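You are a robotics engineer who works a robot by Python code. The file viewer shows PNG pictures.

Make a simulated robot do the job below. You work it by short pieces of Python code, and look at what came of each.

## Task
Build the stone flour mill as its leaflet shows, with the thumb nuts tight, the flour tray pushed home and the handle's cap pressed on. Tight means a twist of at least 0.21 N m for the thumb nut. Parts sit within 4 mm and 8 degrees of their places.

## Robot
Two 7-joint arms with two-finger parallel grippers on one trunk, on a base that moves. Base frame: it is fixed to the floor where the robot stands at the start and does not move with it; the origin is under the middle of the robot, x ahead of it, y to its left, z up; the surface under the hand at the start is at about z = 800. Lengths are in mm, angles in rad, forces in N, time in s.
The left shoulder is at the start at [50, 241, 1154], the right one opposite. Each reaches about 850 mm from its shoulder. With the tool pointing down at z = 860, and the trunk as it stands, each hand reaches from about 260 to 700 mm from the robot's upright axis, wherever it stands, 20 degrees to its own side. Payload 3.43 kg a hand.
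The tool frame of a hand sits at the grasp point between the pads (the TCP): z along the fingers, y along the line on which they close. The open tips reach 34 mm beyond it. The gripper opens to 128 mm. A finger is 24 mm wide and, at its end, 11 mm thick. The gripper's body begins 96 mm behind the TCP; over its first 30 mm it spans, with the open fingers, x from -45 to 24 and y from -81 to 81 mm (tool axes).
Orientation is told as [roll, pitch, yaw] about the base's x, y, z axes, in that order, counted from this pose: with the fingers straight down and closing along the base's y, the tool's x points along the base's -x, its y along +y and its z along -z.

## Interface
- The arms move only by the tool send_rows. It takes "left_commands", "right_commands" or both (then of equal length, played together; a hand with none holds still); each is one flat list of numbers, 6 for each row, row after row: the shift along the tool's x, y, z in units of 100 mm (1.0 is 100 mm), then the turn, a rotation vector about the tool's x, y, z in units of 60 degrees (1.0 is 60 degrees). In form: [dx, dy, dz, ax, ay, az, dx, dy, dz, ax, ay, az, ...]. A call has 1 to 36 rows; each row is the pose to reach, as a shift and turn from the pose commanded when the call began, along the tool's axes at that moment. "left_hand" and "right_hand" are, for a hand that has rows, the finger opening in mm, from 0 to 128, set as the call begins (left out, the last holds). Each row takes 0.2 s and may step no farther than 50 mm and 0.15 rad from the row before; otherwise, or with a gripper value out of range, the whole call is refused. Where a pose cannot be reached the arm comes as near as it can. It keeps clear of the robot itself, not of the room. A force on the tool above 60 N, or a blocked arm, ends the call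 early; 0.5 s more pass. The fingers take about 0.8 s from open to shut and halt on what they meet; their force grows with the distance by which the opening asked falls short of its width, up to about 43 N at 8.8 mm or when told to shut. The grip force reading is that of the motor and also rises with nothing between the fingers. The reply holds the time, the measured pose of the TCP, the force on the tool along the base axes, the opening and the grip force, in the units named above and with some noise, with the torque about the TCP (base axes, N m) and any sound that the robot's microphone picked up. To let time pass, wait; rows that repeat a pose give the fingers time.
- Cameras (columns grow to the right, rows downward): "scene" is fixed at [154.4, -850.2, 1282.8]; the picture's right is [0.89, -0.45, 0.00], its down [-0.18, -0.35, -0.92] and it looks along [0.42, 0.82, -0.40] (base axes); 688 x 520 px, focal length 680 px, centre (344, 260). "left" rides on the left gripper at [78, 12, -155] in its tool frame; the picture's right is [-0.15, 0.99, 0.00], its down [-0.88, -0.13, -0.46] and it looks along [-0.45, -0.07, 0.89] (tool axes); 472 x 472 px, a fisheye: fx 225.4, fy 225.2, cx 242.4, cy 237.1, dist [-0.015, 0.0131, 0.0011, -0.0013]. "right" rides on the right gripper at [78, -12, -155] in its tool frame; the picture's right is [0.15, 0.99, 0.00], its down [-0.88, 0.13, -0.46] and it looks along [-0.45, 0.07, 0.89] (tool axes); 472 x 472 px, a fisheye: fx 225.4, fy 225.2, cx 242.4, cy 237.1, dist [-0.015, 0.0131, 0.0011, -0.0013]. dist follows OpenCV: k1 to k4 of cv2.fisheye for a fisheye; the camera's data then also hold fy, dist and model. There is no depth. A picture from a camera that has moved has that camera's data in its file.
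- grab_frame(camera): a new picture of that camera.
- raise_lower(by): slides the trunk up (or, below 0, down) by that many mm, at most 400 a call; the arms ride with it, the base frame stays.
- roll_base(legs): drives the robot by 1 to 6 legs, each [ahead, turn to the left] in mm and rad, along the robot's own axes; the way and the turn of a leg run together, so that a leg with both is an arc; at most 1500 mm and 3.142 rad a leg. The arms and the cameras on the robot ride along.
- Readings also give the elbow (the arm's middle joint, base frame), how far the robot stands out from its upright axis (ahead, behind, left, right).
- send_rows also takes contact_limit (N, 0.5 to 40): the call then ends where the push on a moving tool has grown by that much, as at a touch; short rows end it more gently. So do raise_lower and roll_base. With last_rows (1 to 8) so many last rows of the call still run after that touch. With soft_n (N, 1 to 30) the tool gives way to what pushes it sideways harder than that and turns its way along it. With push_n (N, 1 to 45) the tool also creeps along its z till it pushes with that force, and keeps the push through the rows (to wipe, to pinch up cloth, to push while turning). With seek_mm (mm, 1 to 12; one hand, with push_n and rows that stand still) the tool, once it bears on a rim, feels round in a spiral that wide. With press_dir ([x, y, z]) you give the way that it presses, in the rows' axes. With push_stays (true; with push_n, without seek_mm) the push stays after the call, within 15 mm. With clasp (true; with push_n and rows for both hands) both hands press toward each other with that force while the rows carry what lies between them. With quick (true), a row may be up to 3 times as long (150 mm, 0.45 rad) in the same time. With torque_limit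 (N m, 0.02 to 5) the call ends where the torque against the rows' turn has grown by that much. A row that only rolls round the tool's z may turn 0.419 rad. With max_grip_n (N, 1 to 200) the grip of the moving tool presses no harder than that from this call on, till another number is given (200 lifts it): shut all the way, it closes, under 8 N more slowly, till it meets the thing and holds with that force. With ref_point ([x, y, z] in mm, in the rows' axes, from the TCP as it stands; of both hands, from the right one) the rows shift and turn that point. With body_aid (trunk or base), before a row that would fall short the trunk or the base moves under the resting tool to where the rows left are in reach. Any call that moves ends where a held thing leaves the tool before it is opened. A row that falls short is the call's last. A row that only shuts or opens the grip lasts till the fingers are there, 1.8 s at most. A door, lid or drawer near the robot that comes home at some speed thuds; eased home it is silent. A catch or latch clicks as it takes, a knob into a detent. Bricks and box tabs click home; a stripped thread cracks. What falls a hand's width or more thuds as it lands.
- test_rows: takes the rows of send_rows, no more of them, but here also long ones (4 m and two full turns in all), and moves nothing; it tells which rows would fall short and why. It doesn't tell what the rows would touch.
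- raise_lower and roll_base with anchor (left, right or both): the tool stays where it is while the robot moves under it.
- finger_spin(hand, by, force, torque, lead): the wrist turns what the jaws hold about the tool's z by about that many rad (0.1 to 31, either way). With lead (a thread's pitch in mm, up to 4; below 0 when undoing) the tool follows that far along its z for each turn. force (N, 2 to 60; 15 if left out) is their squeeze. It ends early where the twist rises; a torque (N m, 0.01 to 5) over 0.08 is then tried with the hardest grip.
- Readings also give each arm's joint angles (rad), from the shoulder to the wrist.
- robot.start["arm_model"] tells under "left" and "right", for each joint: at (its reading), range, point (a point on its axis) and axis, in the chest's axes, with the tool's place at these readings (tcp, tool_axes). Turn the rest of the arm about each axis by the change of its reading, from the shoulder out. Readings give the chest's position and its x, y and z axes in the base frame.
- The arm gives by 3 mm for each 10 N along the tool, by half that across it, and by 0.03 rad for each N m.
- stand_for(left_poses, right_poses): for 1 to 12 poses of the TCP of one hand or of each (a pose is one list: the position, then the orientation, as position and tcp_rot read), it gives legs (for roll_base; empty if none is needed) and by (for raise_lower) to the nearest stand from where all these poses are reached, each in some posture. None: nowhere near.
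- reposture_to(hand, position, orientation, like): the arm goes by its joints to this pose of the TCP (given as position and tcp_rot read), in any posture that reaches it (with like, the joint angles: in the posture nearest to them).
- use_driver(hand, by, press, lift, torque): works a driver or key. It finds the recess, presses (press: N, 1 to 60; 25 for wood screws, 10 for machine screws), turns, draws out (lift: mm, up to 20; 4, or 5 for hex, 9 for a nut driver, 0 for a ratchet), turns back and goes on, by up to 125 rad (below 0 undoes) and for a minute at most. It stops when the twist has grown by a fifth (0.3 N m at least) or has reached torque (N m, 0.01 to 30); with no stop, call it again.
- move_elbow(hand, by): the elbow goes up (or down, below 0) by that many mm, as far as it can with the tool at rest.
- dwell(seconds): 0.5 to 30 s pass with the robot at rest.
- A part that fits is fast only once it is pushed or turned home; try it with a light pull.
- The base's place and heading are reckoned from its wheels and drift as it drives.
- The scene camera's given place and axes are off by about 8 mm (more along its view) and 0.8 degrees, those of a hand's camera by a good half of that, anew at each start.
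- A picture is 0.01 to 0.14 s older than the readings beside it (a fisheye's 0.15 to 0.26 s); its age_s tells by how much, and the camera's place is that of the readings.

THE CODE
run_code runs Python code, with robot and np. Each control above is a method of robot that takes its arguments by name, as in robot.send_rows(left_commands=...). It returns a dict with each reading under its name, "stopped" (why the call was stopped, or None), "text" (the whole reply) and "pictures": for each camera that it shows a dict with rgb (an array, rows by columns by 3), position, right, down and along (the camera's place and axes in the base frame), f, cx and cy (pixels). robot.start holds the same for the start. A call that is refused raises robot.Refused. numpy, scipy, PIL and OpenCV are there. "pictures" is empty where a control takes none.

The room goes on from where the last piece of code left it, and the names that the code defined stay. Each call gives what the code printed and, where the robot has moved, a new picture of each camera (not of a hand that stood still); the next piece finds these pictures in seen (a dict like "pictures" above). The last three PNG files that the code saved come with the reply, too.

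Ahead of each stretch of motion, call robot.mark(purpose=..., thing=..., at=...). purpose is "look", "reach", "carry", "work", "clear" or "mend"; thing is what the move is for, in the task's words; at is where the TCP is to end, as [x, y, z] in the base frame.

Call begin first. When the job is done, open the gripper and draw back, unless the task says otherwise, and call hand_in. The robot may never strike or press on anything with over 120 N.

Request:
begin()

```text
The code runs in /workdir/runs/start0.
time: 0.0
left_position: [314.5, 199.4, 1155.1]
left_tcp_rot: [0.0, 0.001, -0.001]
left_contact_force: [0.9, 0.2, 0.2]
left_torque: [0.01, 0.02, 0.01]
left_finger_gap: 128.1
left_grip_force: 0.1
left_joint angles: [2.009, 0.834, -1.222, 2.021, -0.962, 2.004, -1.761]
left_elbow: [247.7, 457.3, 1251.9]
right_position: [431.0, -90.6, 1064.4]
right_tcp_rot: [0.001, -0.002, 0.0]
right_contact_force: [-0.6, 0.5, -0.1]
right_torque: [0.02, -0.03, 0.02]
right_finger_gap: 128.3
right_grip_force: 0.0
right_joint angles: [1.744, 0.45, -1.321, 1.689, -1.37, 1.871, -1.854]
right_elbow: [336.4, -356.5, 1208.9]
trunk travel left (down, up): [-325.0, 76.0]
robot x, y, heading: [-0.4, 3.1, -0.0]
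stands out: [476.0, 280.0, 524.0, 423.0]
chest position: [0.9, 0.2, 1153.8]
chest axes: [[1.0, 0.0, 0.0], [0.0, 1.0, 0.0], [0.0, 0.0, 1.0]]
at 0 s; pictures: scene, right, left
```

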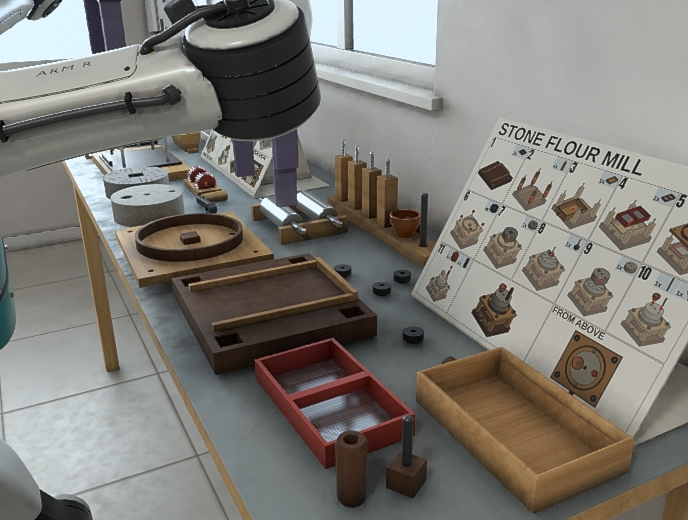

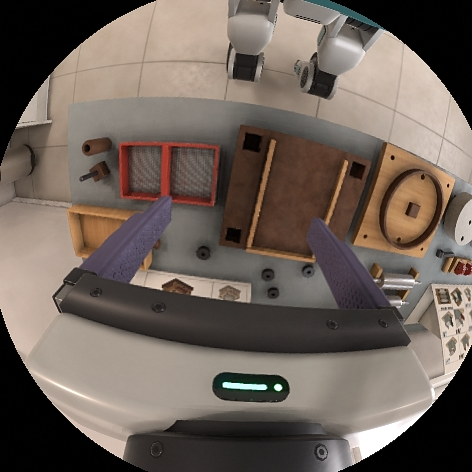

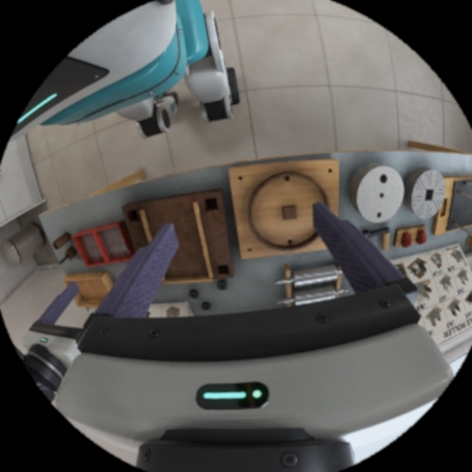

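```python
import numpy as np, cv2
from PIL import Image
print(robot.start.keys())
for k,v in robot.start['pictures'].items():
    print(k, {a:(b if a!='rgb' else b.shape) for a,b in v.items()})
print(robot.start['arm_model'])
def crop(img, box, s, name):
    x0,y0,x1,y1=box
    im=Image.fromarray(img[y0:y1,x0:x1]).resize((int((x1-x0)*s),int((y1-y0)*s)),Image.LANCZOS)
    im.save(name)
sc=robot.start['pictures']['scene']['rgb']
crop(sc,(400,100,688,420),4,'a.png')
crop(sc,(60,110,450,330),3.5,'b.png')
crop(sc,(150,230,688,520),2.5,'c.png')
```

```text
dict_keys(['stopped', 'text', 'time', 'left_position', 'left_tcp_rot', 'left_contact_force', 'left_torque', 'left_finger_gap', 'left_grip_force', 'left_joint angles', 'left_elbow', 'right_position', 'right_tcp_rot', 'right_contact_force', 'right_torque', 'right_finger_gap', 'right_grip_force', 'right_joint angles', 'right_elbow', 'trunk travel left (down, up)', 'robot x, y, heading', 'stands out', 'chest position', 'chest axes', 'pictures', 'arm_model'])
scene {'position': array([ 154.4, -850.2, 1282.8]), 'right': array([ 0.8912, -0.4537,  0.    ]), 'down': array([-0.1807, -0.355 , -0.9172]), 'along': array([ 0.4161,  0.8174, -0.3984]), 'f': 679.9, 'cx': 344.0, 'cy': 260.0, 'age_s': 0.122, 'rgb': (520, 688, 3)}
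right {'position': array([ 353.3, -100.1, 1219.3]), 'right': array([-1.493e-01,  9.888e-01, -7.000e-04]), 'down': array([0.8795, 0.1331, 0.4567]), 'along': array([ 0.4518,  0.0675, -0.8896]), 'f': 225.4, 'cx': 242.4, 'cy': 237.1, 'fy': 225.2, 'dist': array([-0.015 ,  0.0131,  0.0011, -0.0013]), 'model': 'fisheye', 'age_s': 0.208, 'rgb': (472, 472, 3)}
left {'position': array([ 238.6,  209.2, 1309.5]), 'right': array([ 0.147 ,  0.9891, -0.0013]), 'down': array([ 0.8801, -0.1302,  0.4568]), 'along': array([ 0.4516, -0.0683, -0.8896]), 'f': 225.4, 'cx': 242.4, 'cy': 237.1, 'fy': 225.2, 'dist': array([-0.015 ,  0.0131,  0.0011, -0.0013]), 'model': 'fisheye', 'age_s': 0.224, 'rgb': (472, 472, 3)}
{'left': {'at': [2.00818, 0.83357, -1.22243, 2.02074, -0.96168, 2.00399, -1.76191], 'range': [[-1.15192, 2.96706], [-0.40143, 2.56563], [-2.56563, 2.56563], [0.03491, 2.51327], [-2.86234, 2.86234], [-2.00713, 2.00713], [-3.00197, 3.00197]], 'point': [[50.0, 176.7, 0.0], [50.0, 241.1, 0.0], [106.6, 310.0, 26.5], [248.5, 458.0, 100.4], [280.2, 380.3, 151.1], [315.4, 198.6, 236.8], [315.4, 198.5, 181.8]], 'axis': [[0.0, -1.0, 0.0], [-0.4236, 0.0, 0.9059], [-0.609, -0.7403, -0.2848], [0.6271, -0.2295, -0.7444], [-0.1725, 0.891, -0.42], [0.9818, 0.1901, -0.0001], [0.0, 0.0003, 1.0]], 'slides': [False, False, False, False, False, False, False], 'tcp': [315.4, 198.5, 0.8], 'tool_axes': [[-1.0, -0.0001, 0.0], [-0.0001, 1.0, -0.0003], [0.0, -0.0003, -1.0]]}, 'right': {'at': [1.74289, 0.44942, -1.32121, 1.68861, -1.37078, 1.87064, -1.85337], 'range': [[-1.15192, 2.96706], [-0.40143, 2.56563], [-2.56563, 2.56563], [0.03491, 2.51327], [-2.86234, 2.86234], [-2.00713, 2.00713], [-3.00197, 3.00197]], 'point': [[50.0, -176.8, 0.0], [50.0, -241.2, 0.0], [132.5, -281.6, 14.3], [332.5, -358.4, 54.1], [376.5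, -276.8, 86.3], [430.7, -89.6, 146.5], [430.7, -89.6, 91.5]], 'axis': [[0.0, -1.0, 0.0], [0.1713, 0.0, -0.9852], [0.8874, -0.4344, 0.1543], [-0.2717, -0.2225, 0.9363], [0.2655, 0.9178, 0.2951], [-0.9606, 0.2781, -0.0006], [0.0004, -0.0004, -1.0]], 'slides': [False, False, False, False, False, False, False], 'tcp': [430.8, -89.7, -89.5], 'tool_axes': [[-1.0, -0.0007, -0.0004], [-0.0007, 1.0, -0.0004], [0.0004, -0.0004, -1.0]]}}
at 0 s; pictures: a.png, b.png, c.png
```

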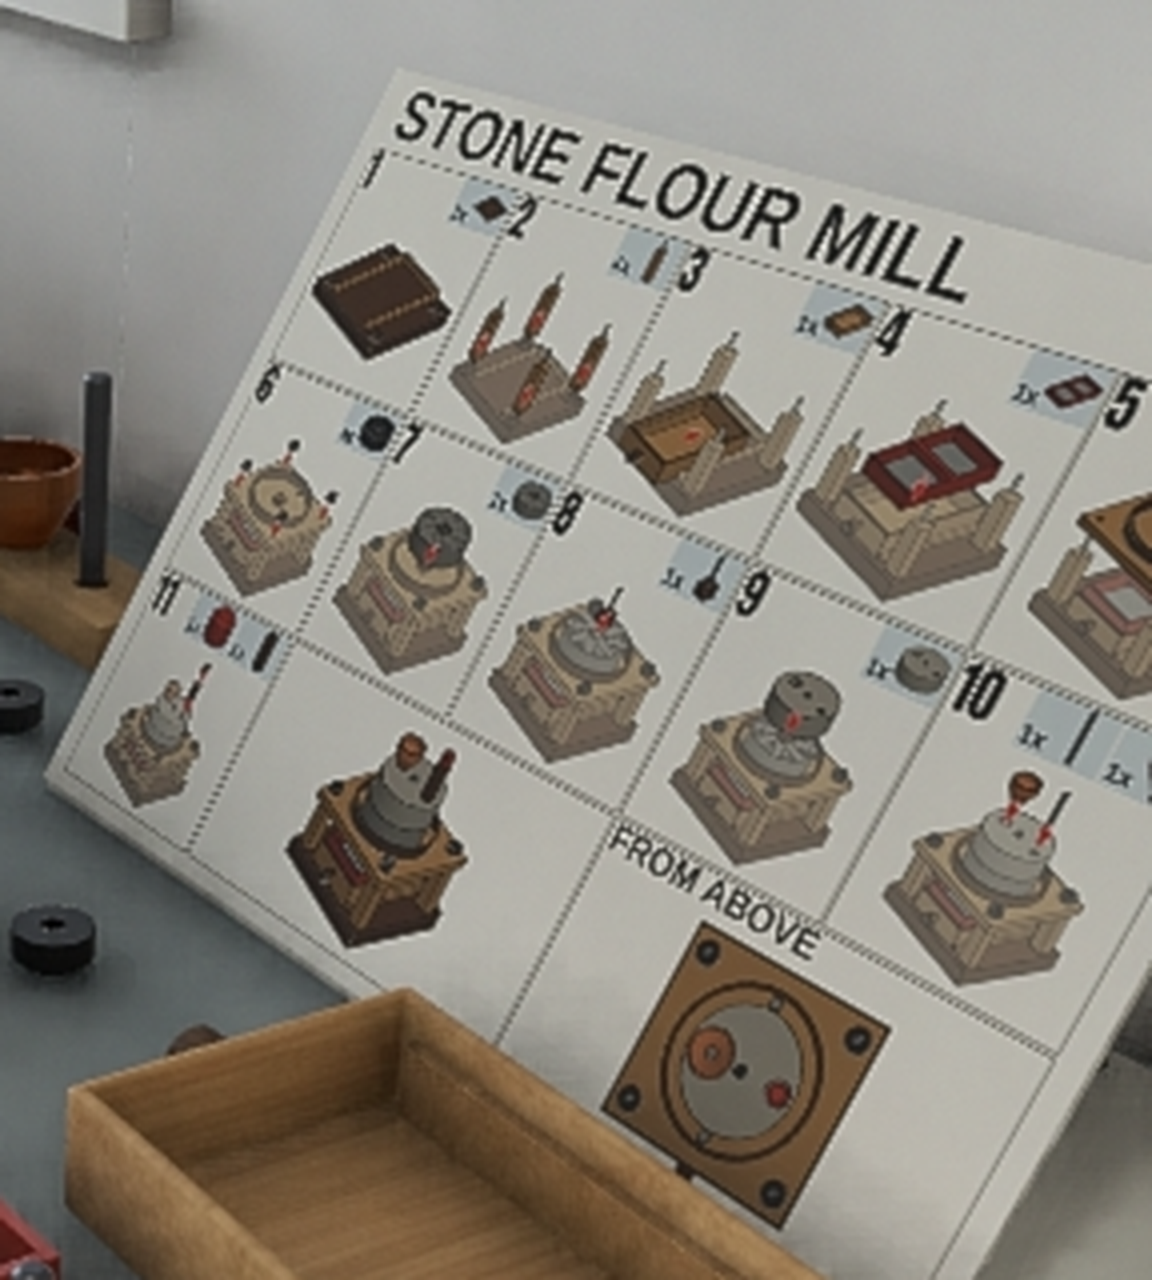

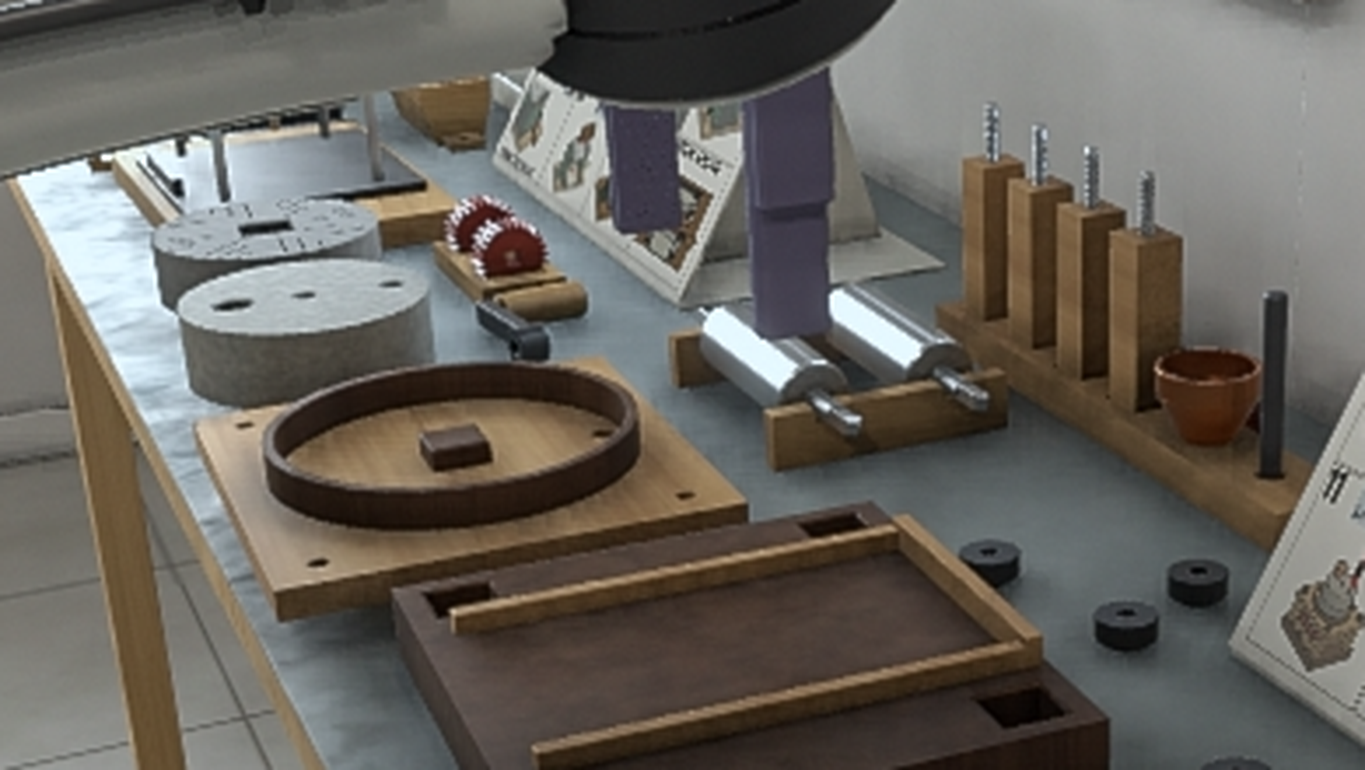

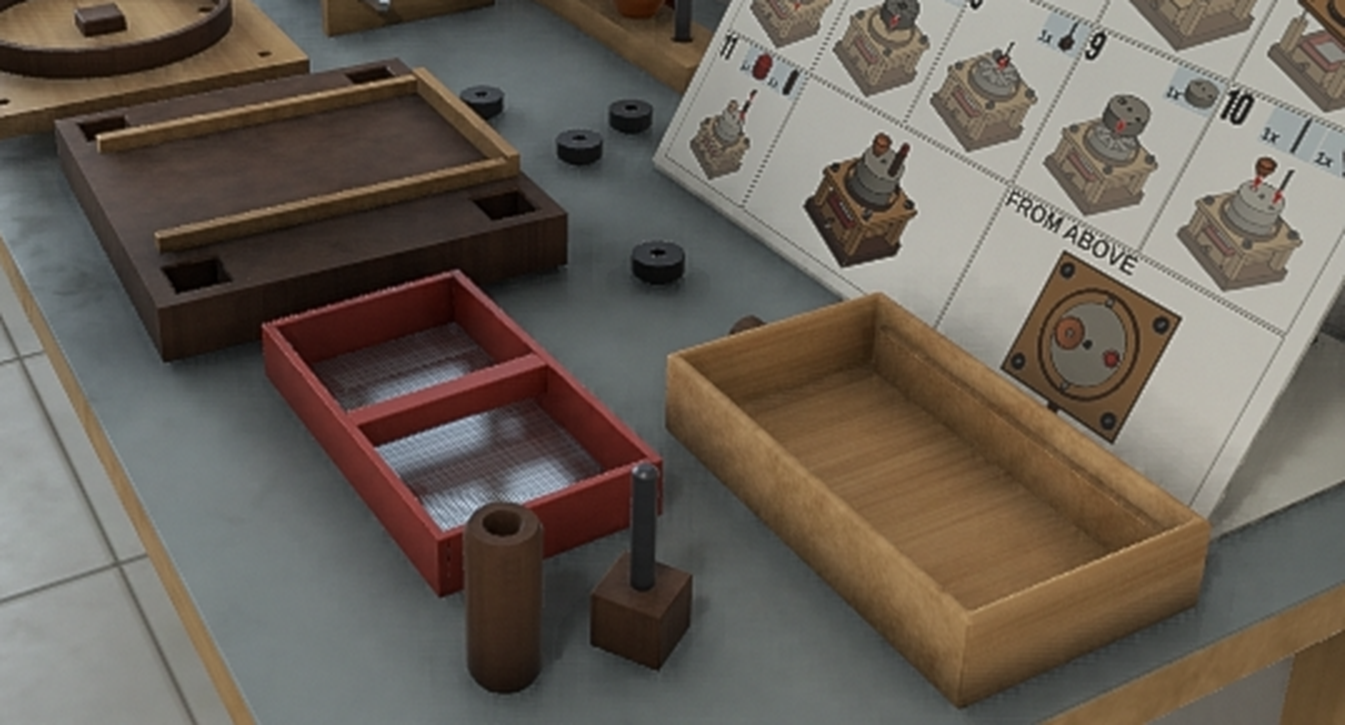

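```python
def avg(cam,n=6):
    ps=[robot.grab_frame(camera=cam) for i in range(n)]
    ps=[p['pictures'][cam] for p in ps]
    p=dict(ps[-1]); p['rgb']=np.mean([q['rgb'].astype(float) for q in ps],axis=0).round().astype(np.uint8)
    for k in ('position','right','down','along'):
        p[k]=np.mean([q[k] for q in ps],axis=0)
    return p
S0=avg('scene',10); R0=avg('right',8); L0=avg('left',8)
sc=S0['rgb']
src=np.float32([[499.5,117],[411.5,294],[640,437],[688,162]])
crop(sc,(470,135,688,275),6,'a.png')
crop(sc,(410,195,600,350),7,'b.png')
crop(sc,(540,235,688,420),7,'c.png')
```

```text
at 0 s; pictures: a.png, b.png, c.png
```

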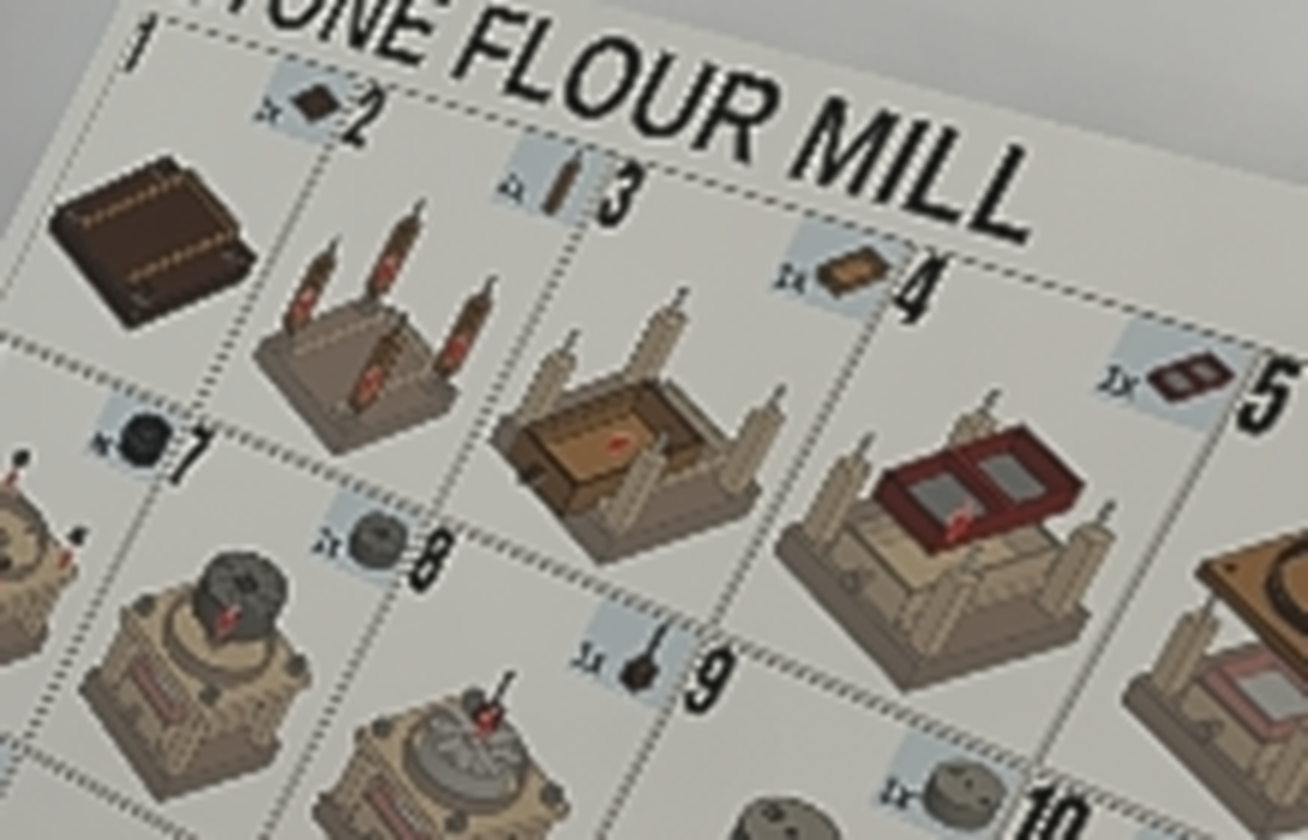

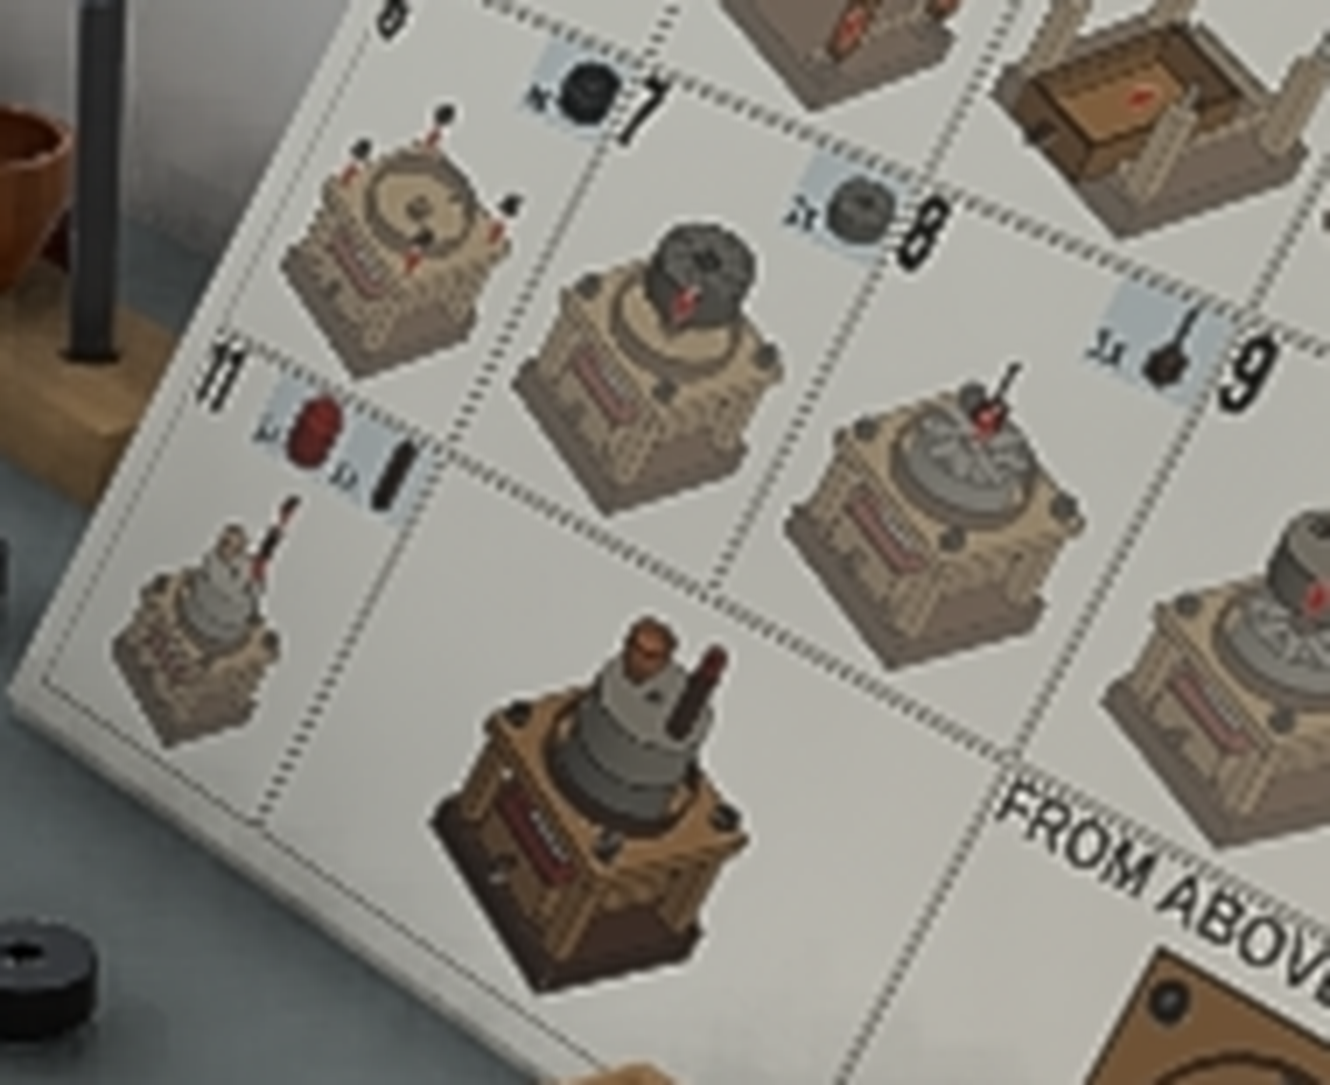

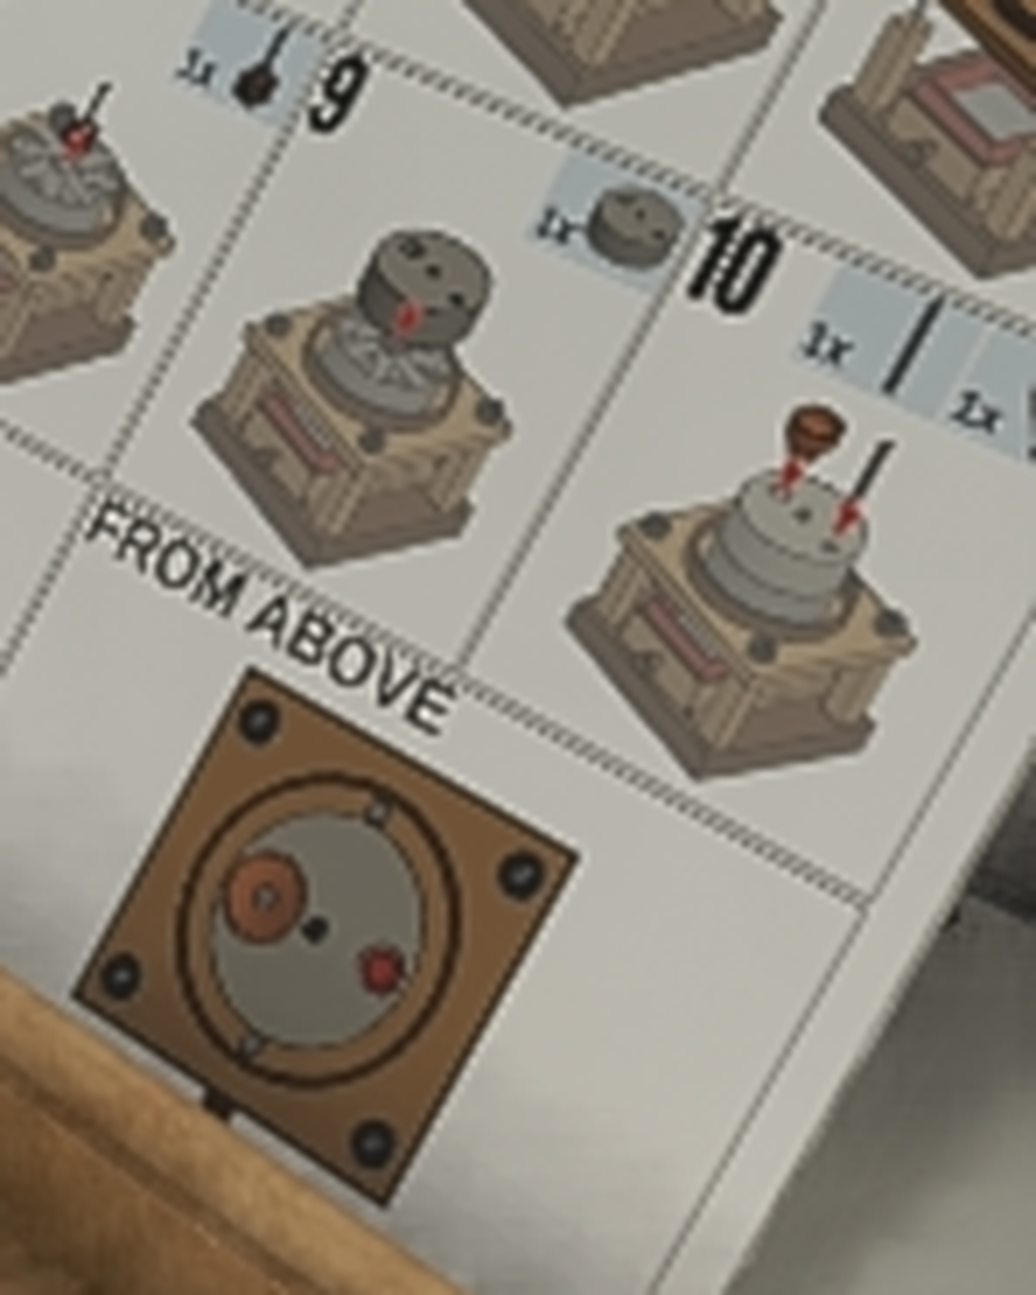

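```python
from scipy.spatial.transform import Rotation as Rot
from scipy.optimize import least_squares
def proj(p,X):
    X=np.asarray(X,float); d=X-p['position']
    x=d@p['right']; y=d@p['down']; z=d@p['along']
    if p.get('model')=='fisheye':
        r=np.hypot(x,y); th=np.arctan2(r,z); k=p['dist']
        td=th*(1+k[0]*th**2+k[1]*th**4+k[2]*th**6+k[3]*th**8)
        s=td/np.maximum(r,1e-9)
        return np.stack([p['cx']+p['f']*x*s,p['cy']+p['fy']*y*s],-1)
    return np.stack([p['cx']+p['f']*x/z,p['cy']+p['f']*y/z],-1)
def ray(p,uv):
    u,v=uv
    if p.get('model')=='fisheye':
        a=(u-p['cx'])/p['f']; b=(v-p['cy'])/p['fy']; td=np.hypot(a,b); th=td; k=p['dist']
        for i in range(20):
            th=td/(1+k[0]*th**2+k[1]*th**4+k[2]*th**6+k[3]*th**8)
        s=np.sin(th)/max(td,1e-9)
        d=a*s*p['right']+b*s*p['down']+np.cos(th)*p['along']
    else:
        d=(u-p['cx'])/p['f']*p['right']+(v-p['cy'])/p['f']*p['down']+p['along']
    return d/np.linalg.norm(d)
def onz(p,uv,z):
    d=ray(p,uv); return p['position']+d*(z-p['position'][2])/d[2]
def tri(obs):
    A=np.zeros((3,3)); b=np.zeros(3)
    for p,uv in obs:
        d=ray(p,uv); M=np.eye(3)-np.outer(d,d); A+=M; b+=M@p['position']
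    X=np.linalg.solve(A,b)
    return X,[np.round(proj(p,X)-np.array(uv),1) for p,uv in obs]
def ortho(p,z,xr,yr,s,name=None,grid=50):
    # picture: up = +x, left = +y
    xs=np.arange(xr[1],xr[0],-1/s); ys=np.arange(yr[1],yr[0],-1/s)
    Y,X=np.meshgrid(ys,xs); P=np.stack([X,Y,np.full_like(X,z)],-1)
    uv=proj(p,P).astype(np.float32)
    im=cv2.remap(p['rgb'],uv[...,0],uv[...,1],cv2.INTER_CUBIC)
    if grid:
        for x in range(int(np.ceil(xr[0]/grid))*grid,int(xr[1]),grid):
            r=int(round((xr[1]-x)*s)); cv2.line(im,(0,r),(12,r),(0,255,0),1); cv2.putText(im,str(x),(14,r+4),0,0.4,(0,255,0),1)
            for y in range(int(np.ceil(yr[0]/grid))*grid,int(yr[1]),grid):
                c=int(round((yr[1]-y)*s)); cv2.drawMarker(im,(c,r),(0,255,0),cv2.MARKER_CROSS,5,1)
        for y in range(int(np.ceil(yr[0]/grid))*grid,int(yr[1]),grid):
            c=int(round((yr[1]-y)*s)); cv2.line(im,(c,0),(c,12),(0,255,0),1); cv2.putText(im,str(y),(c-14,24),0,0.4,(0,255,0),1)
    if name: Image.fromarray(im).save(name)
    return im
ortho(R0,800,(200,720),(-600,300),1.5,'a.png')
ortho(L0,800,(200,720),(-200,800),1.4,'b.png')
ortho(S0,800,(200,800),(-600,500),1.3,'c.png')
```

```text
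at 0 s; pictures: a.png, b.png, c.png
```

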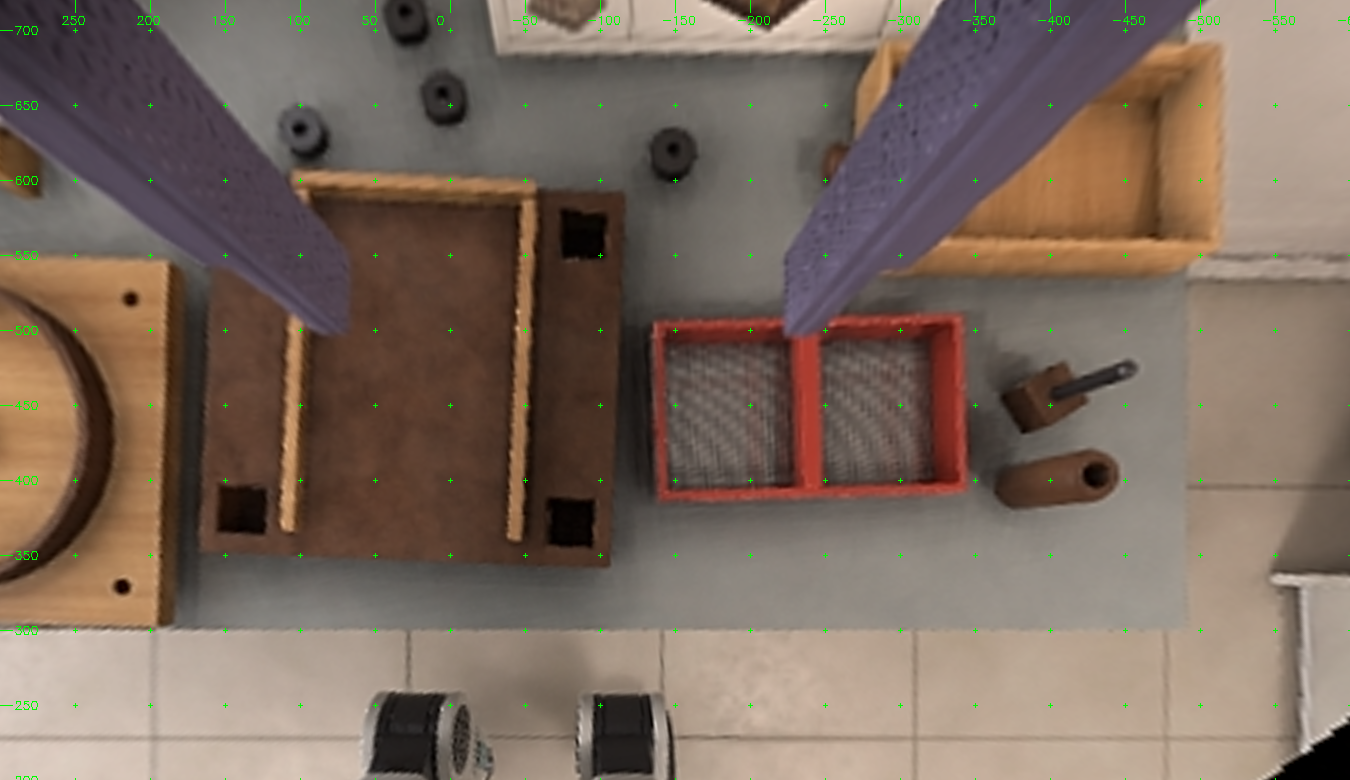

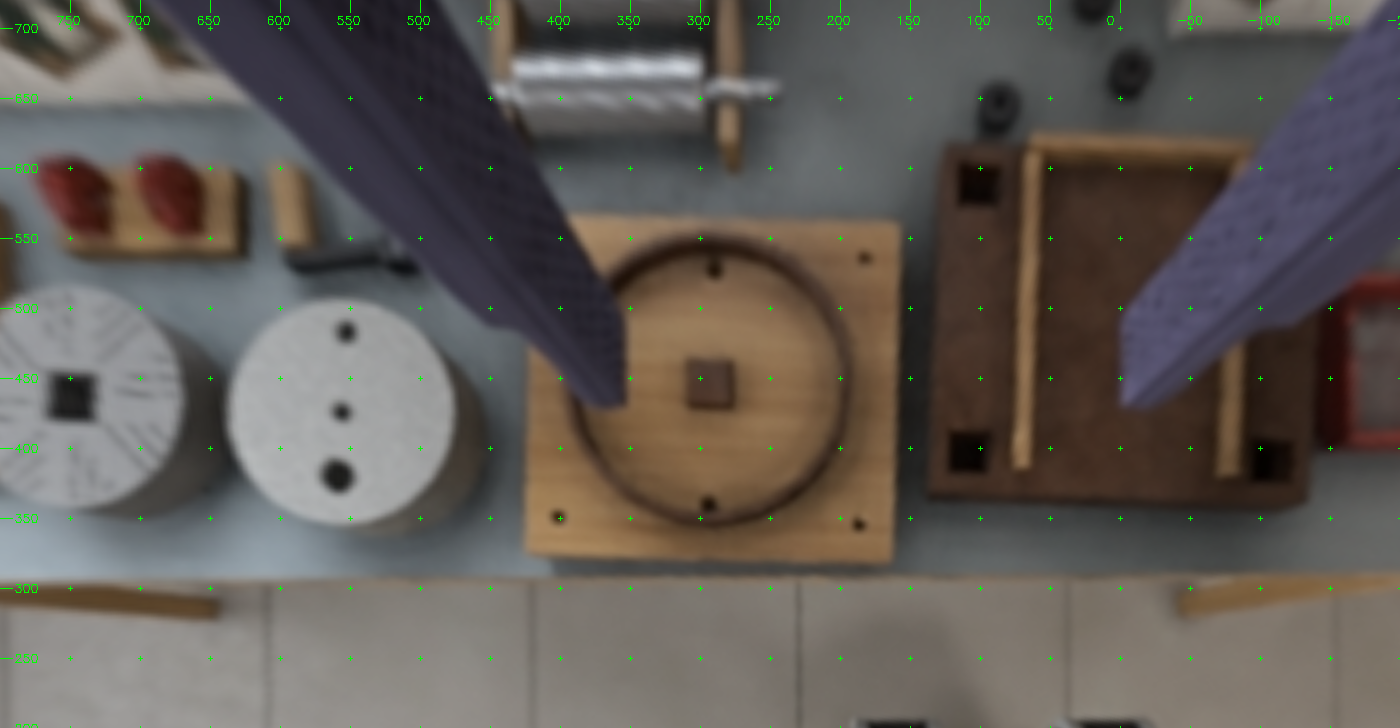

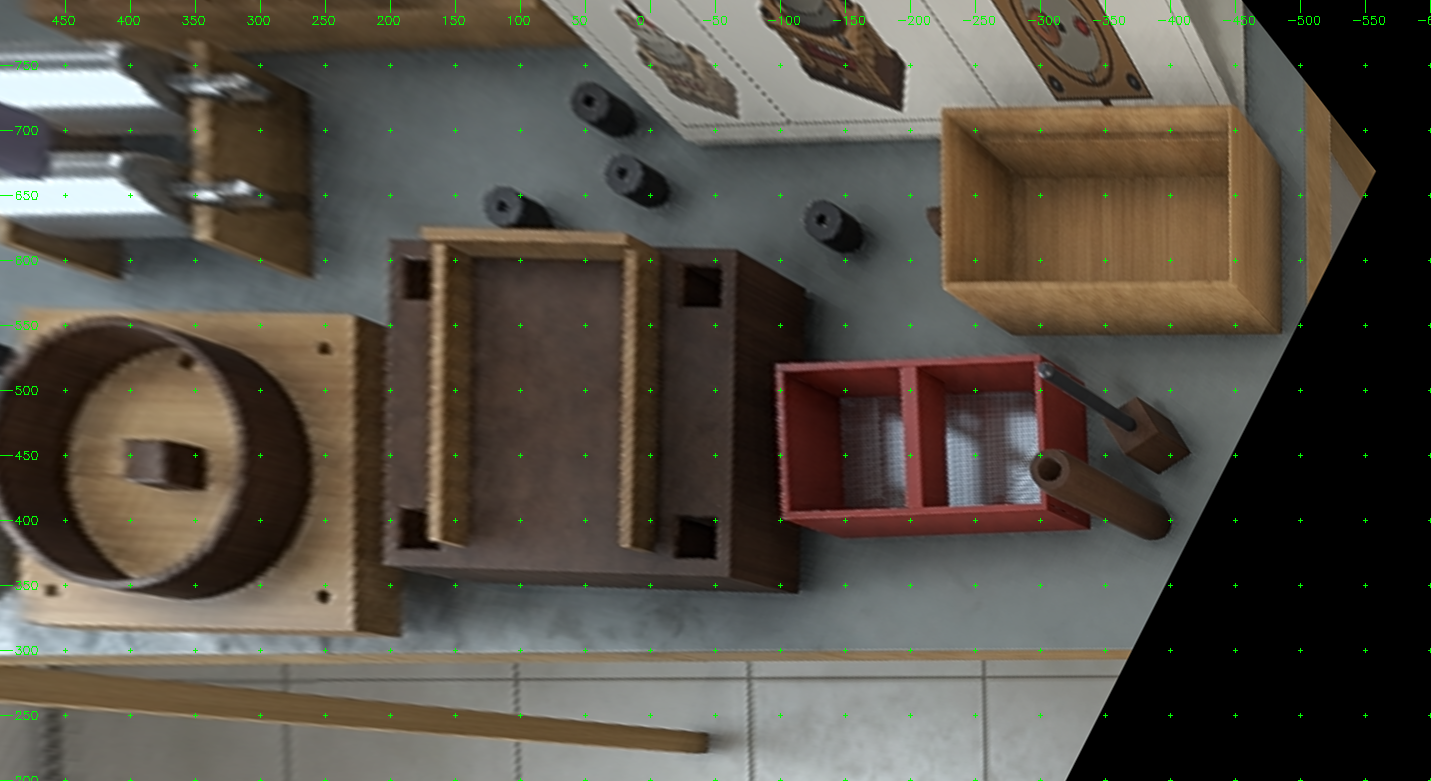

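```python
def zoom(p,box,s,name,step=10,pts=None,gamma=1.0,lines=None):
    img=p['rgb'] if isinstance(p,dict) else p
    x0,y0,x1,y1=[int(b) for b in box]
    W=int((x1-x0)*s); H=int((y1-y0)*s)
    # output pixel (c,r) <-> source (x0+c/s, y0+r/s)
    M=np.float32([[1/s,0,x0],[0,1/s,y0]])
    im=cv2.warpAffine(img,M,(W,H),flags=cv2.INTER_CUBIC|cv2.WARP_INVERSE_MAP)
    if gamma!=1: im=(255*(im/255.)**gamma).astype(np.uint8)
    if step:
        for u in range((x0//step+1)*step,x1,step):
            c=int((u-x0)*s); cv2.line(im,(c,0),(c,8),(0,255,0),1); cv2.putText(im,str(u),(c-12,20),0,0.38,(0,255,0),1)
        for v in range((y0//step+1)*step,y1,step):
            r=int((v-y0)*s); cv2.line(im,(0,r),(8,r),(0,255,0),1); cv2.putText(im,str(v),(10,r+4),0,0.38,(0,255,0),1)
    if pts is not None:
        for u,v in np.reshape(pts,(-1,2)):
            cv2.drawMarker(im,(int(round((u-x0)*s)),int(round((v-y0)*s))),(0,255,255),cv2.MARKER_CROSS,9,1)
    if lines is not None:
        for L in lines:
            q=((np.asarray(L)-[x0,y0])*s*16).round().astype(np.int32)
            cv2.polylines(im,[q.reshape(-1,1,2)],False,(0,255,255),1,cv2.LINE_AA,4)
    if name: Image.fromarray(im).save(name)
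    return im
zoom(S0,(90,130,290,300),6,'a.png',gamma=0.8)
zoom(S0,(160,240,440,390),5,'b.png',gamma=0.7)
zoom(S0,(310,120,450,290),7,'c.png',gamma=0.8)
```

```text
at 0 s; pictures: a.png, b.png, c.png
```

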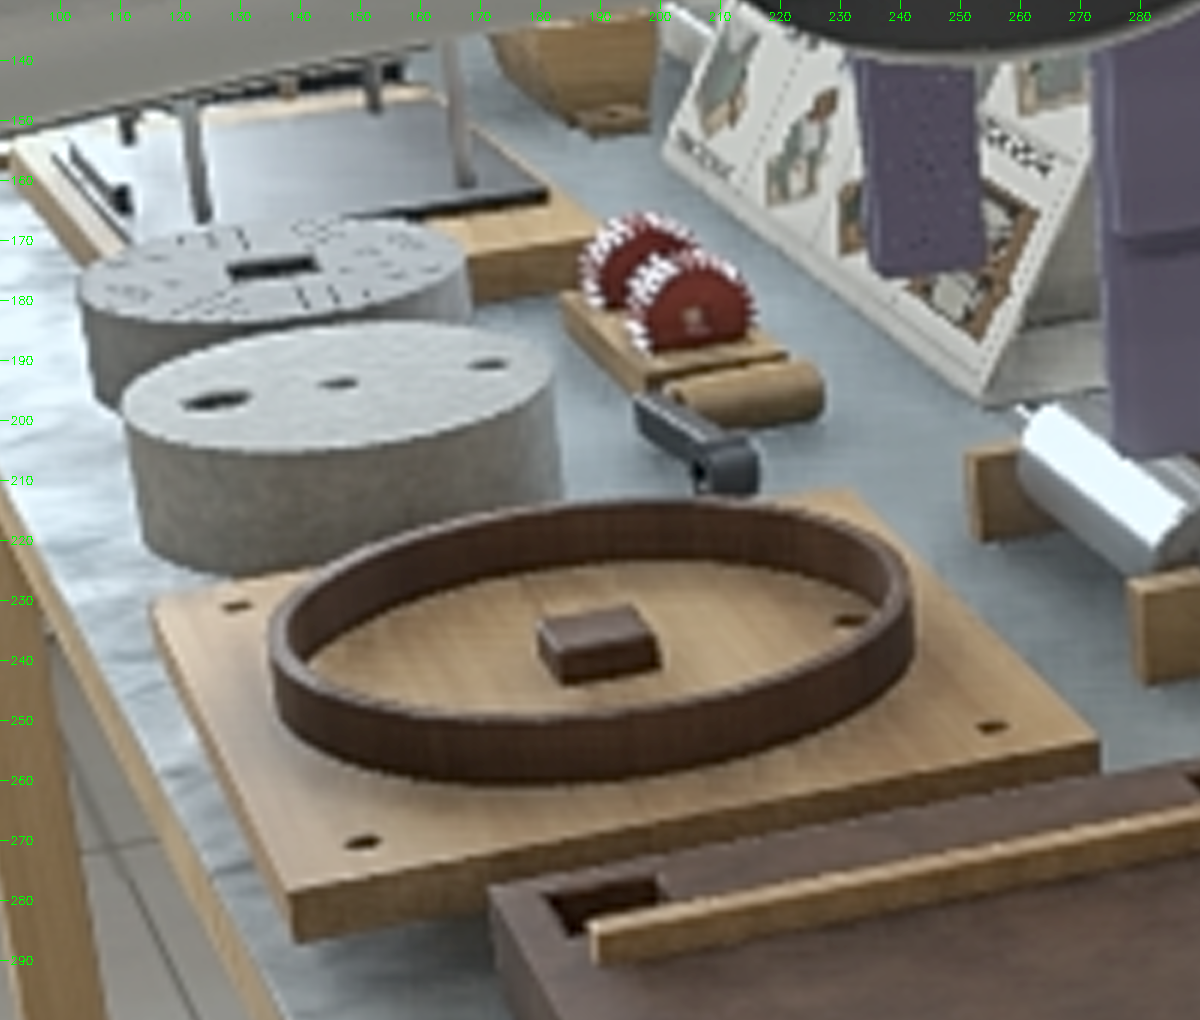

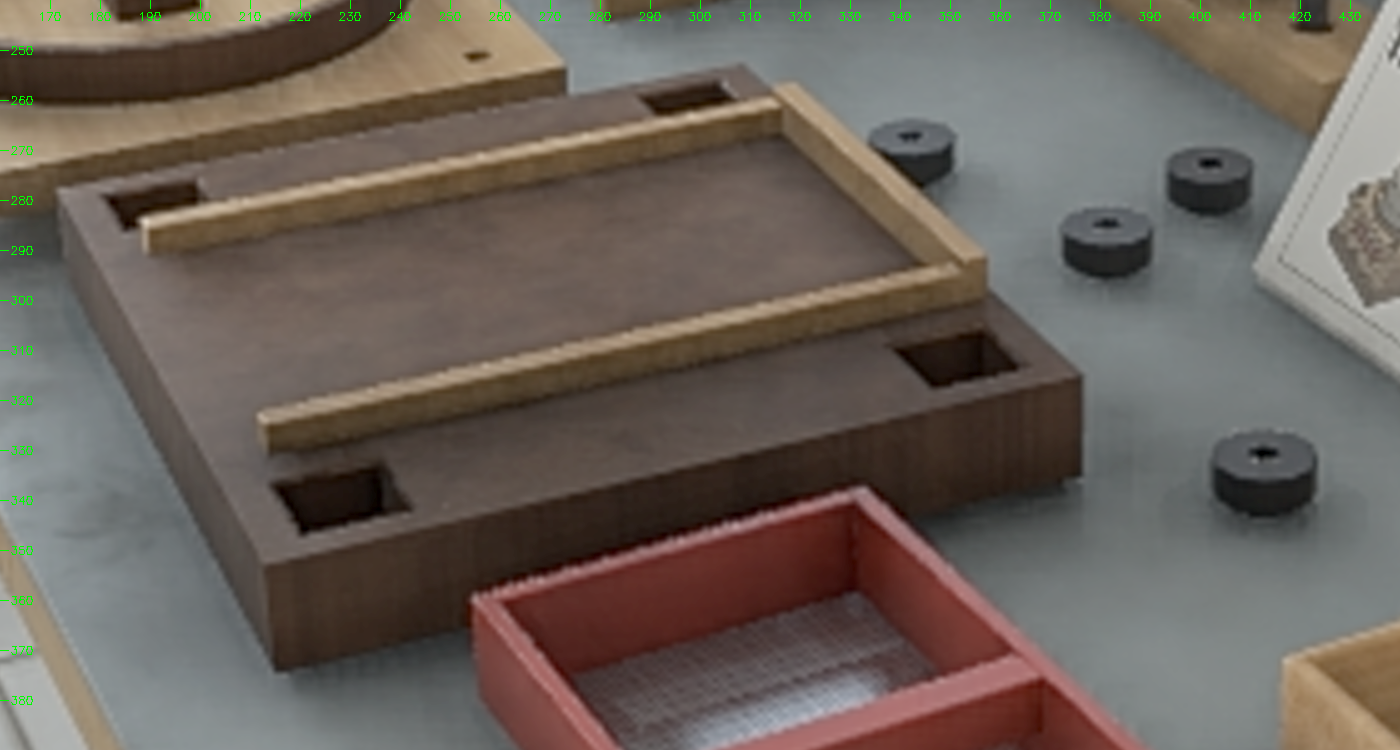

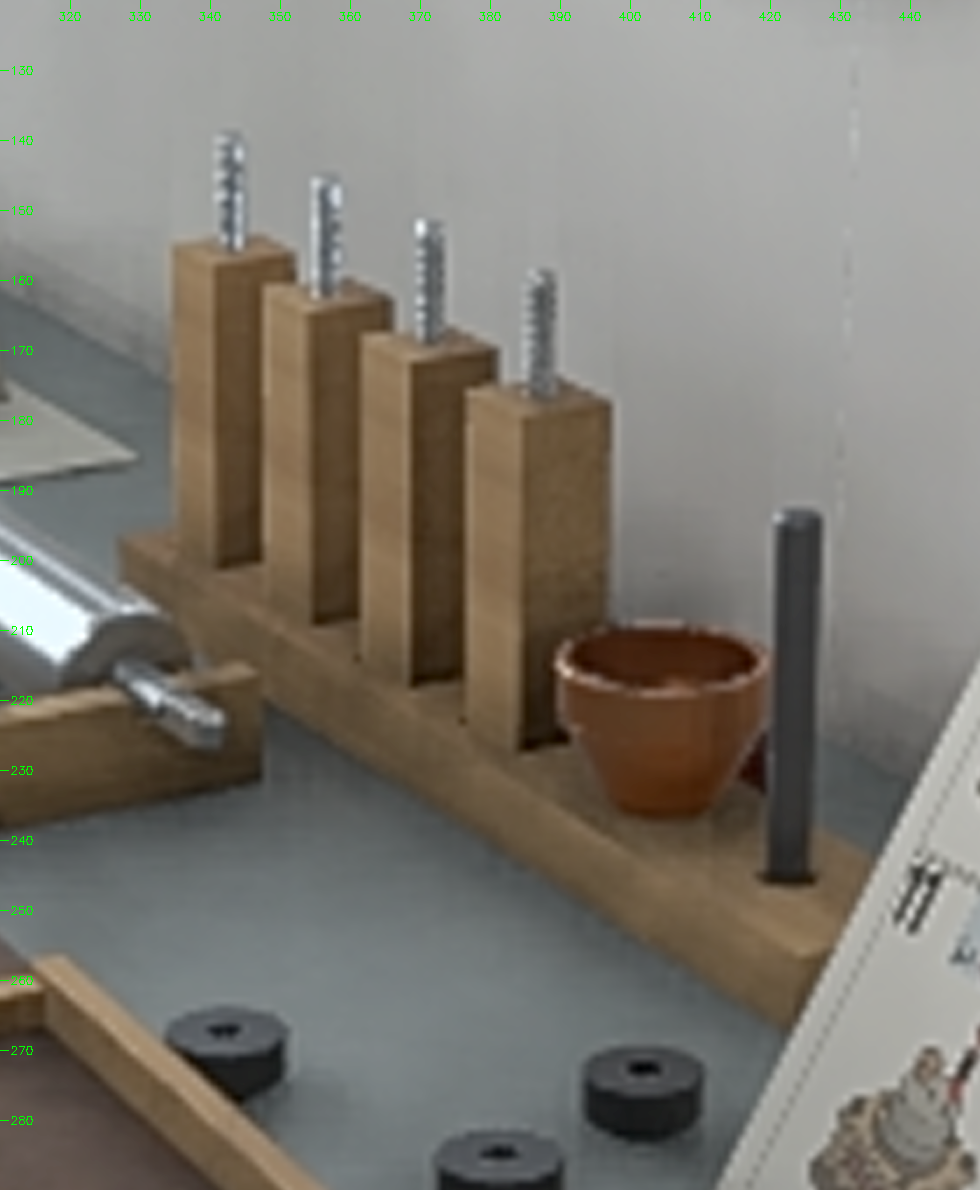

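```python
zoom(R0,(200,110,472,320),5,'a.png',gamma=0.7)
zoom(L0,(215,145,465,315),5.5,'b.png',gamma=0.8)
zoom(L0,(40,175,250,325),6,'c.png',gamma=0.7)
```

```text
at 0 s; pictures: a.png, b.png, c.png
```

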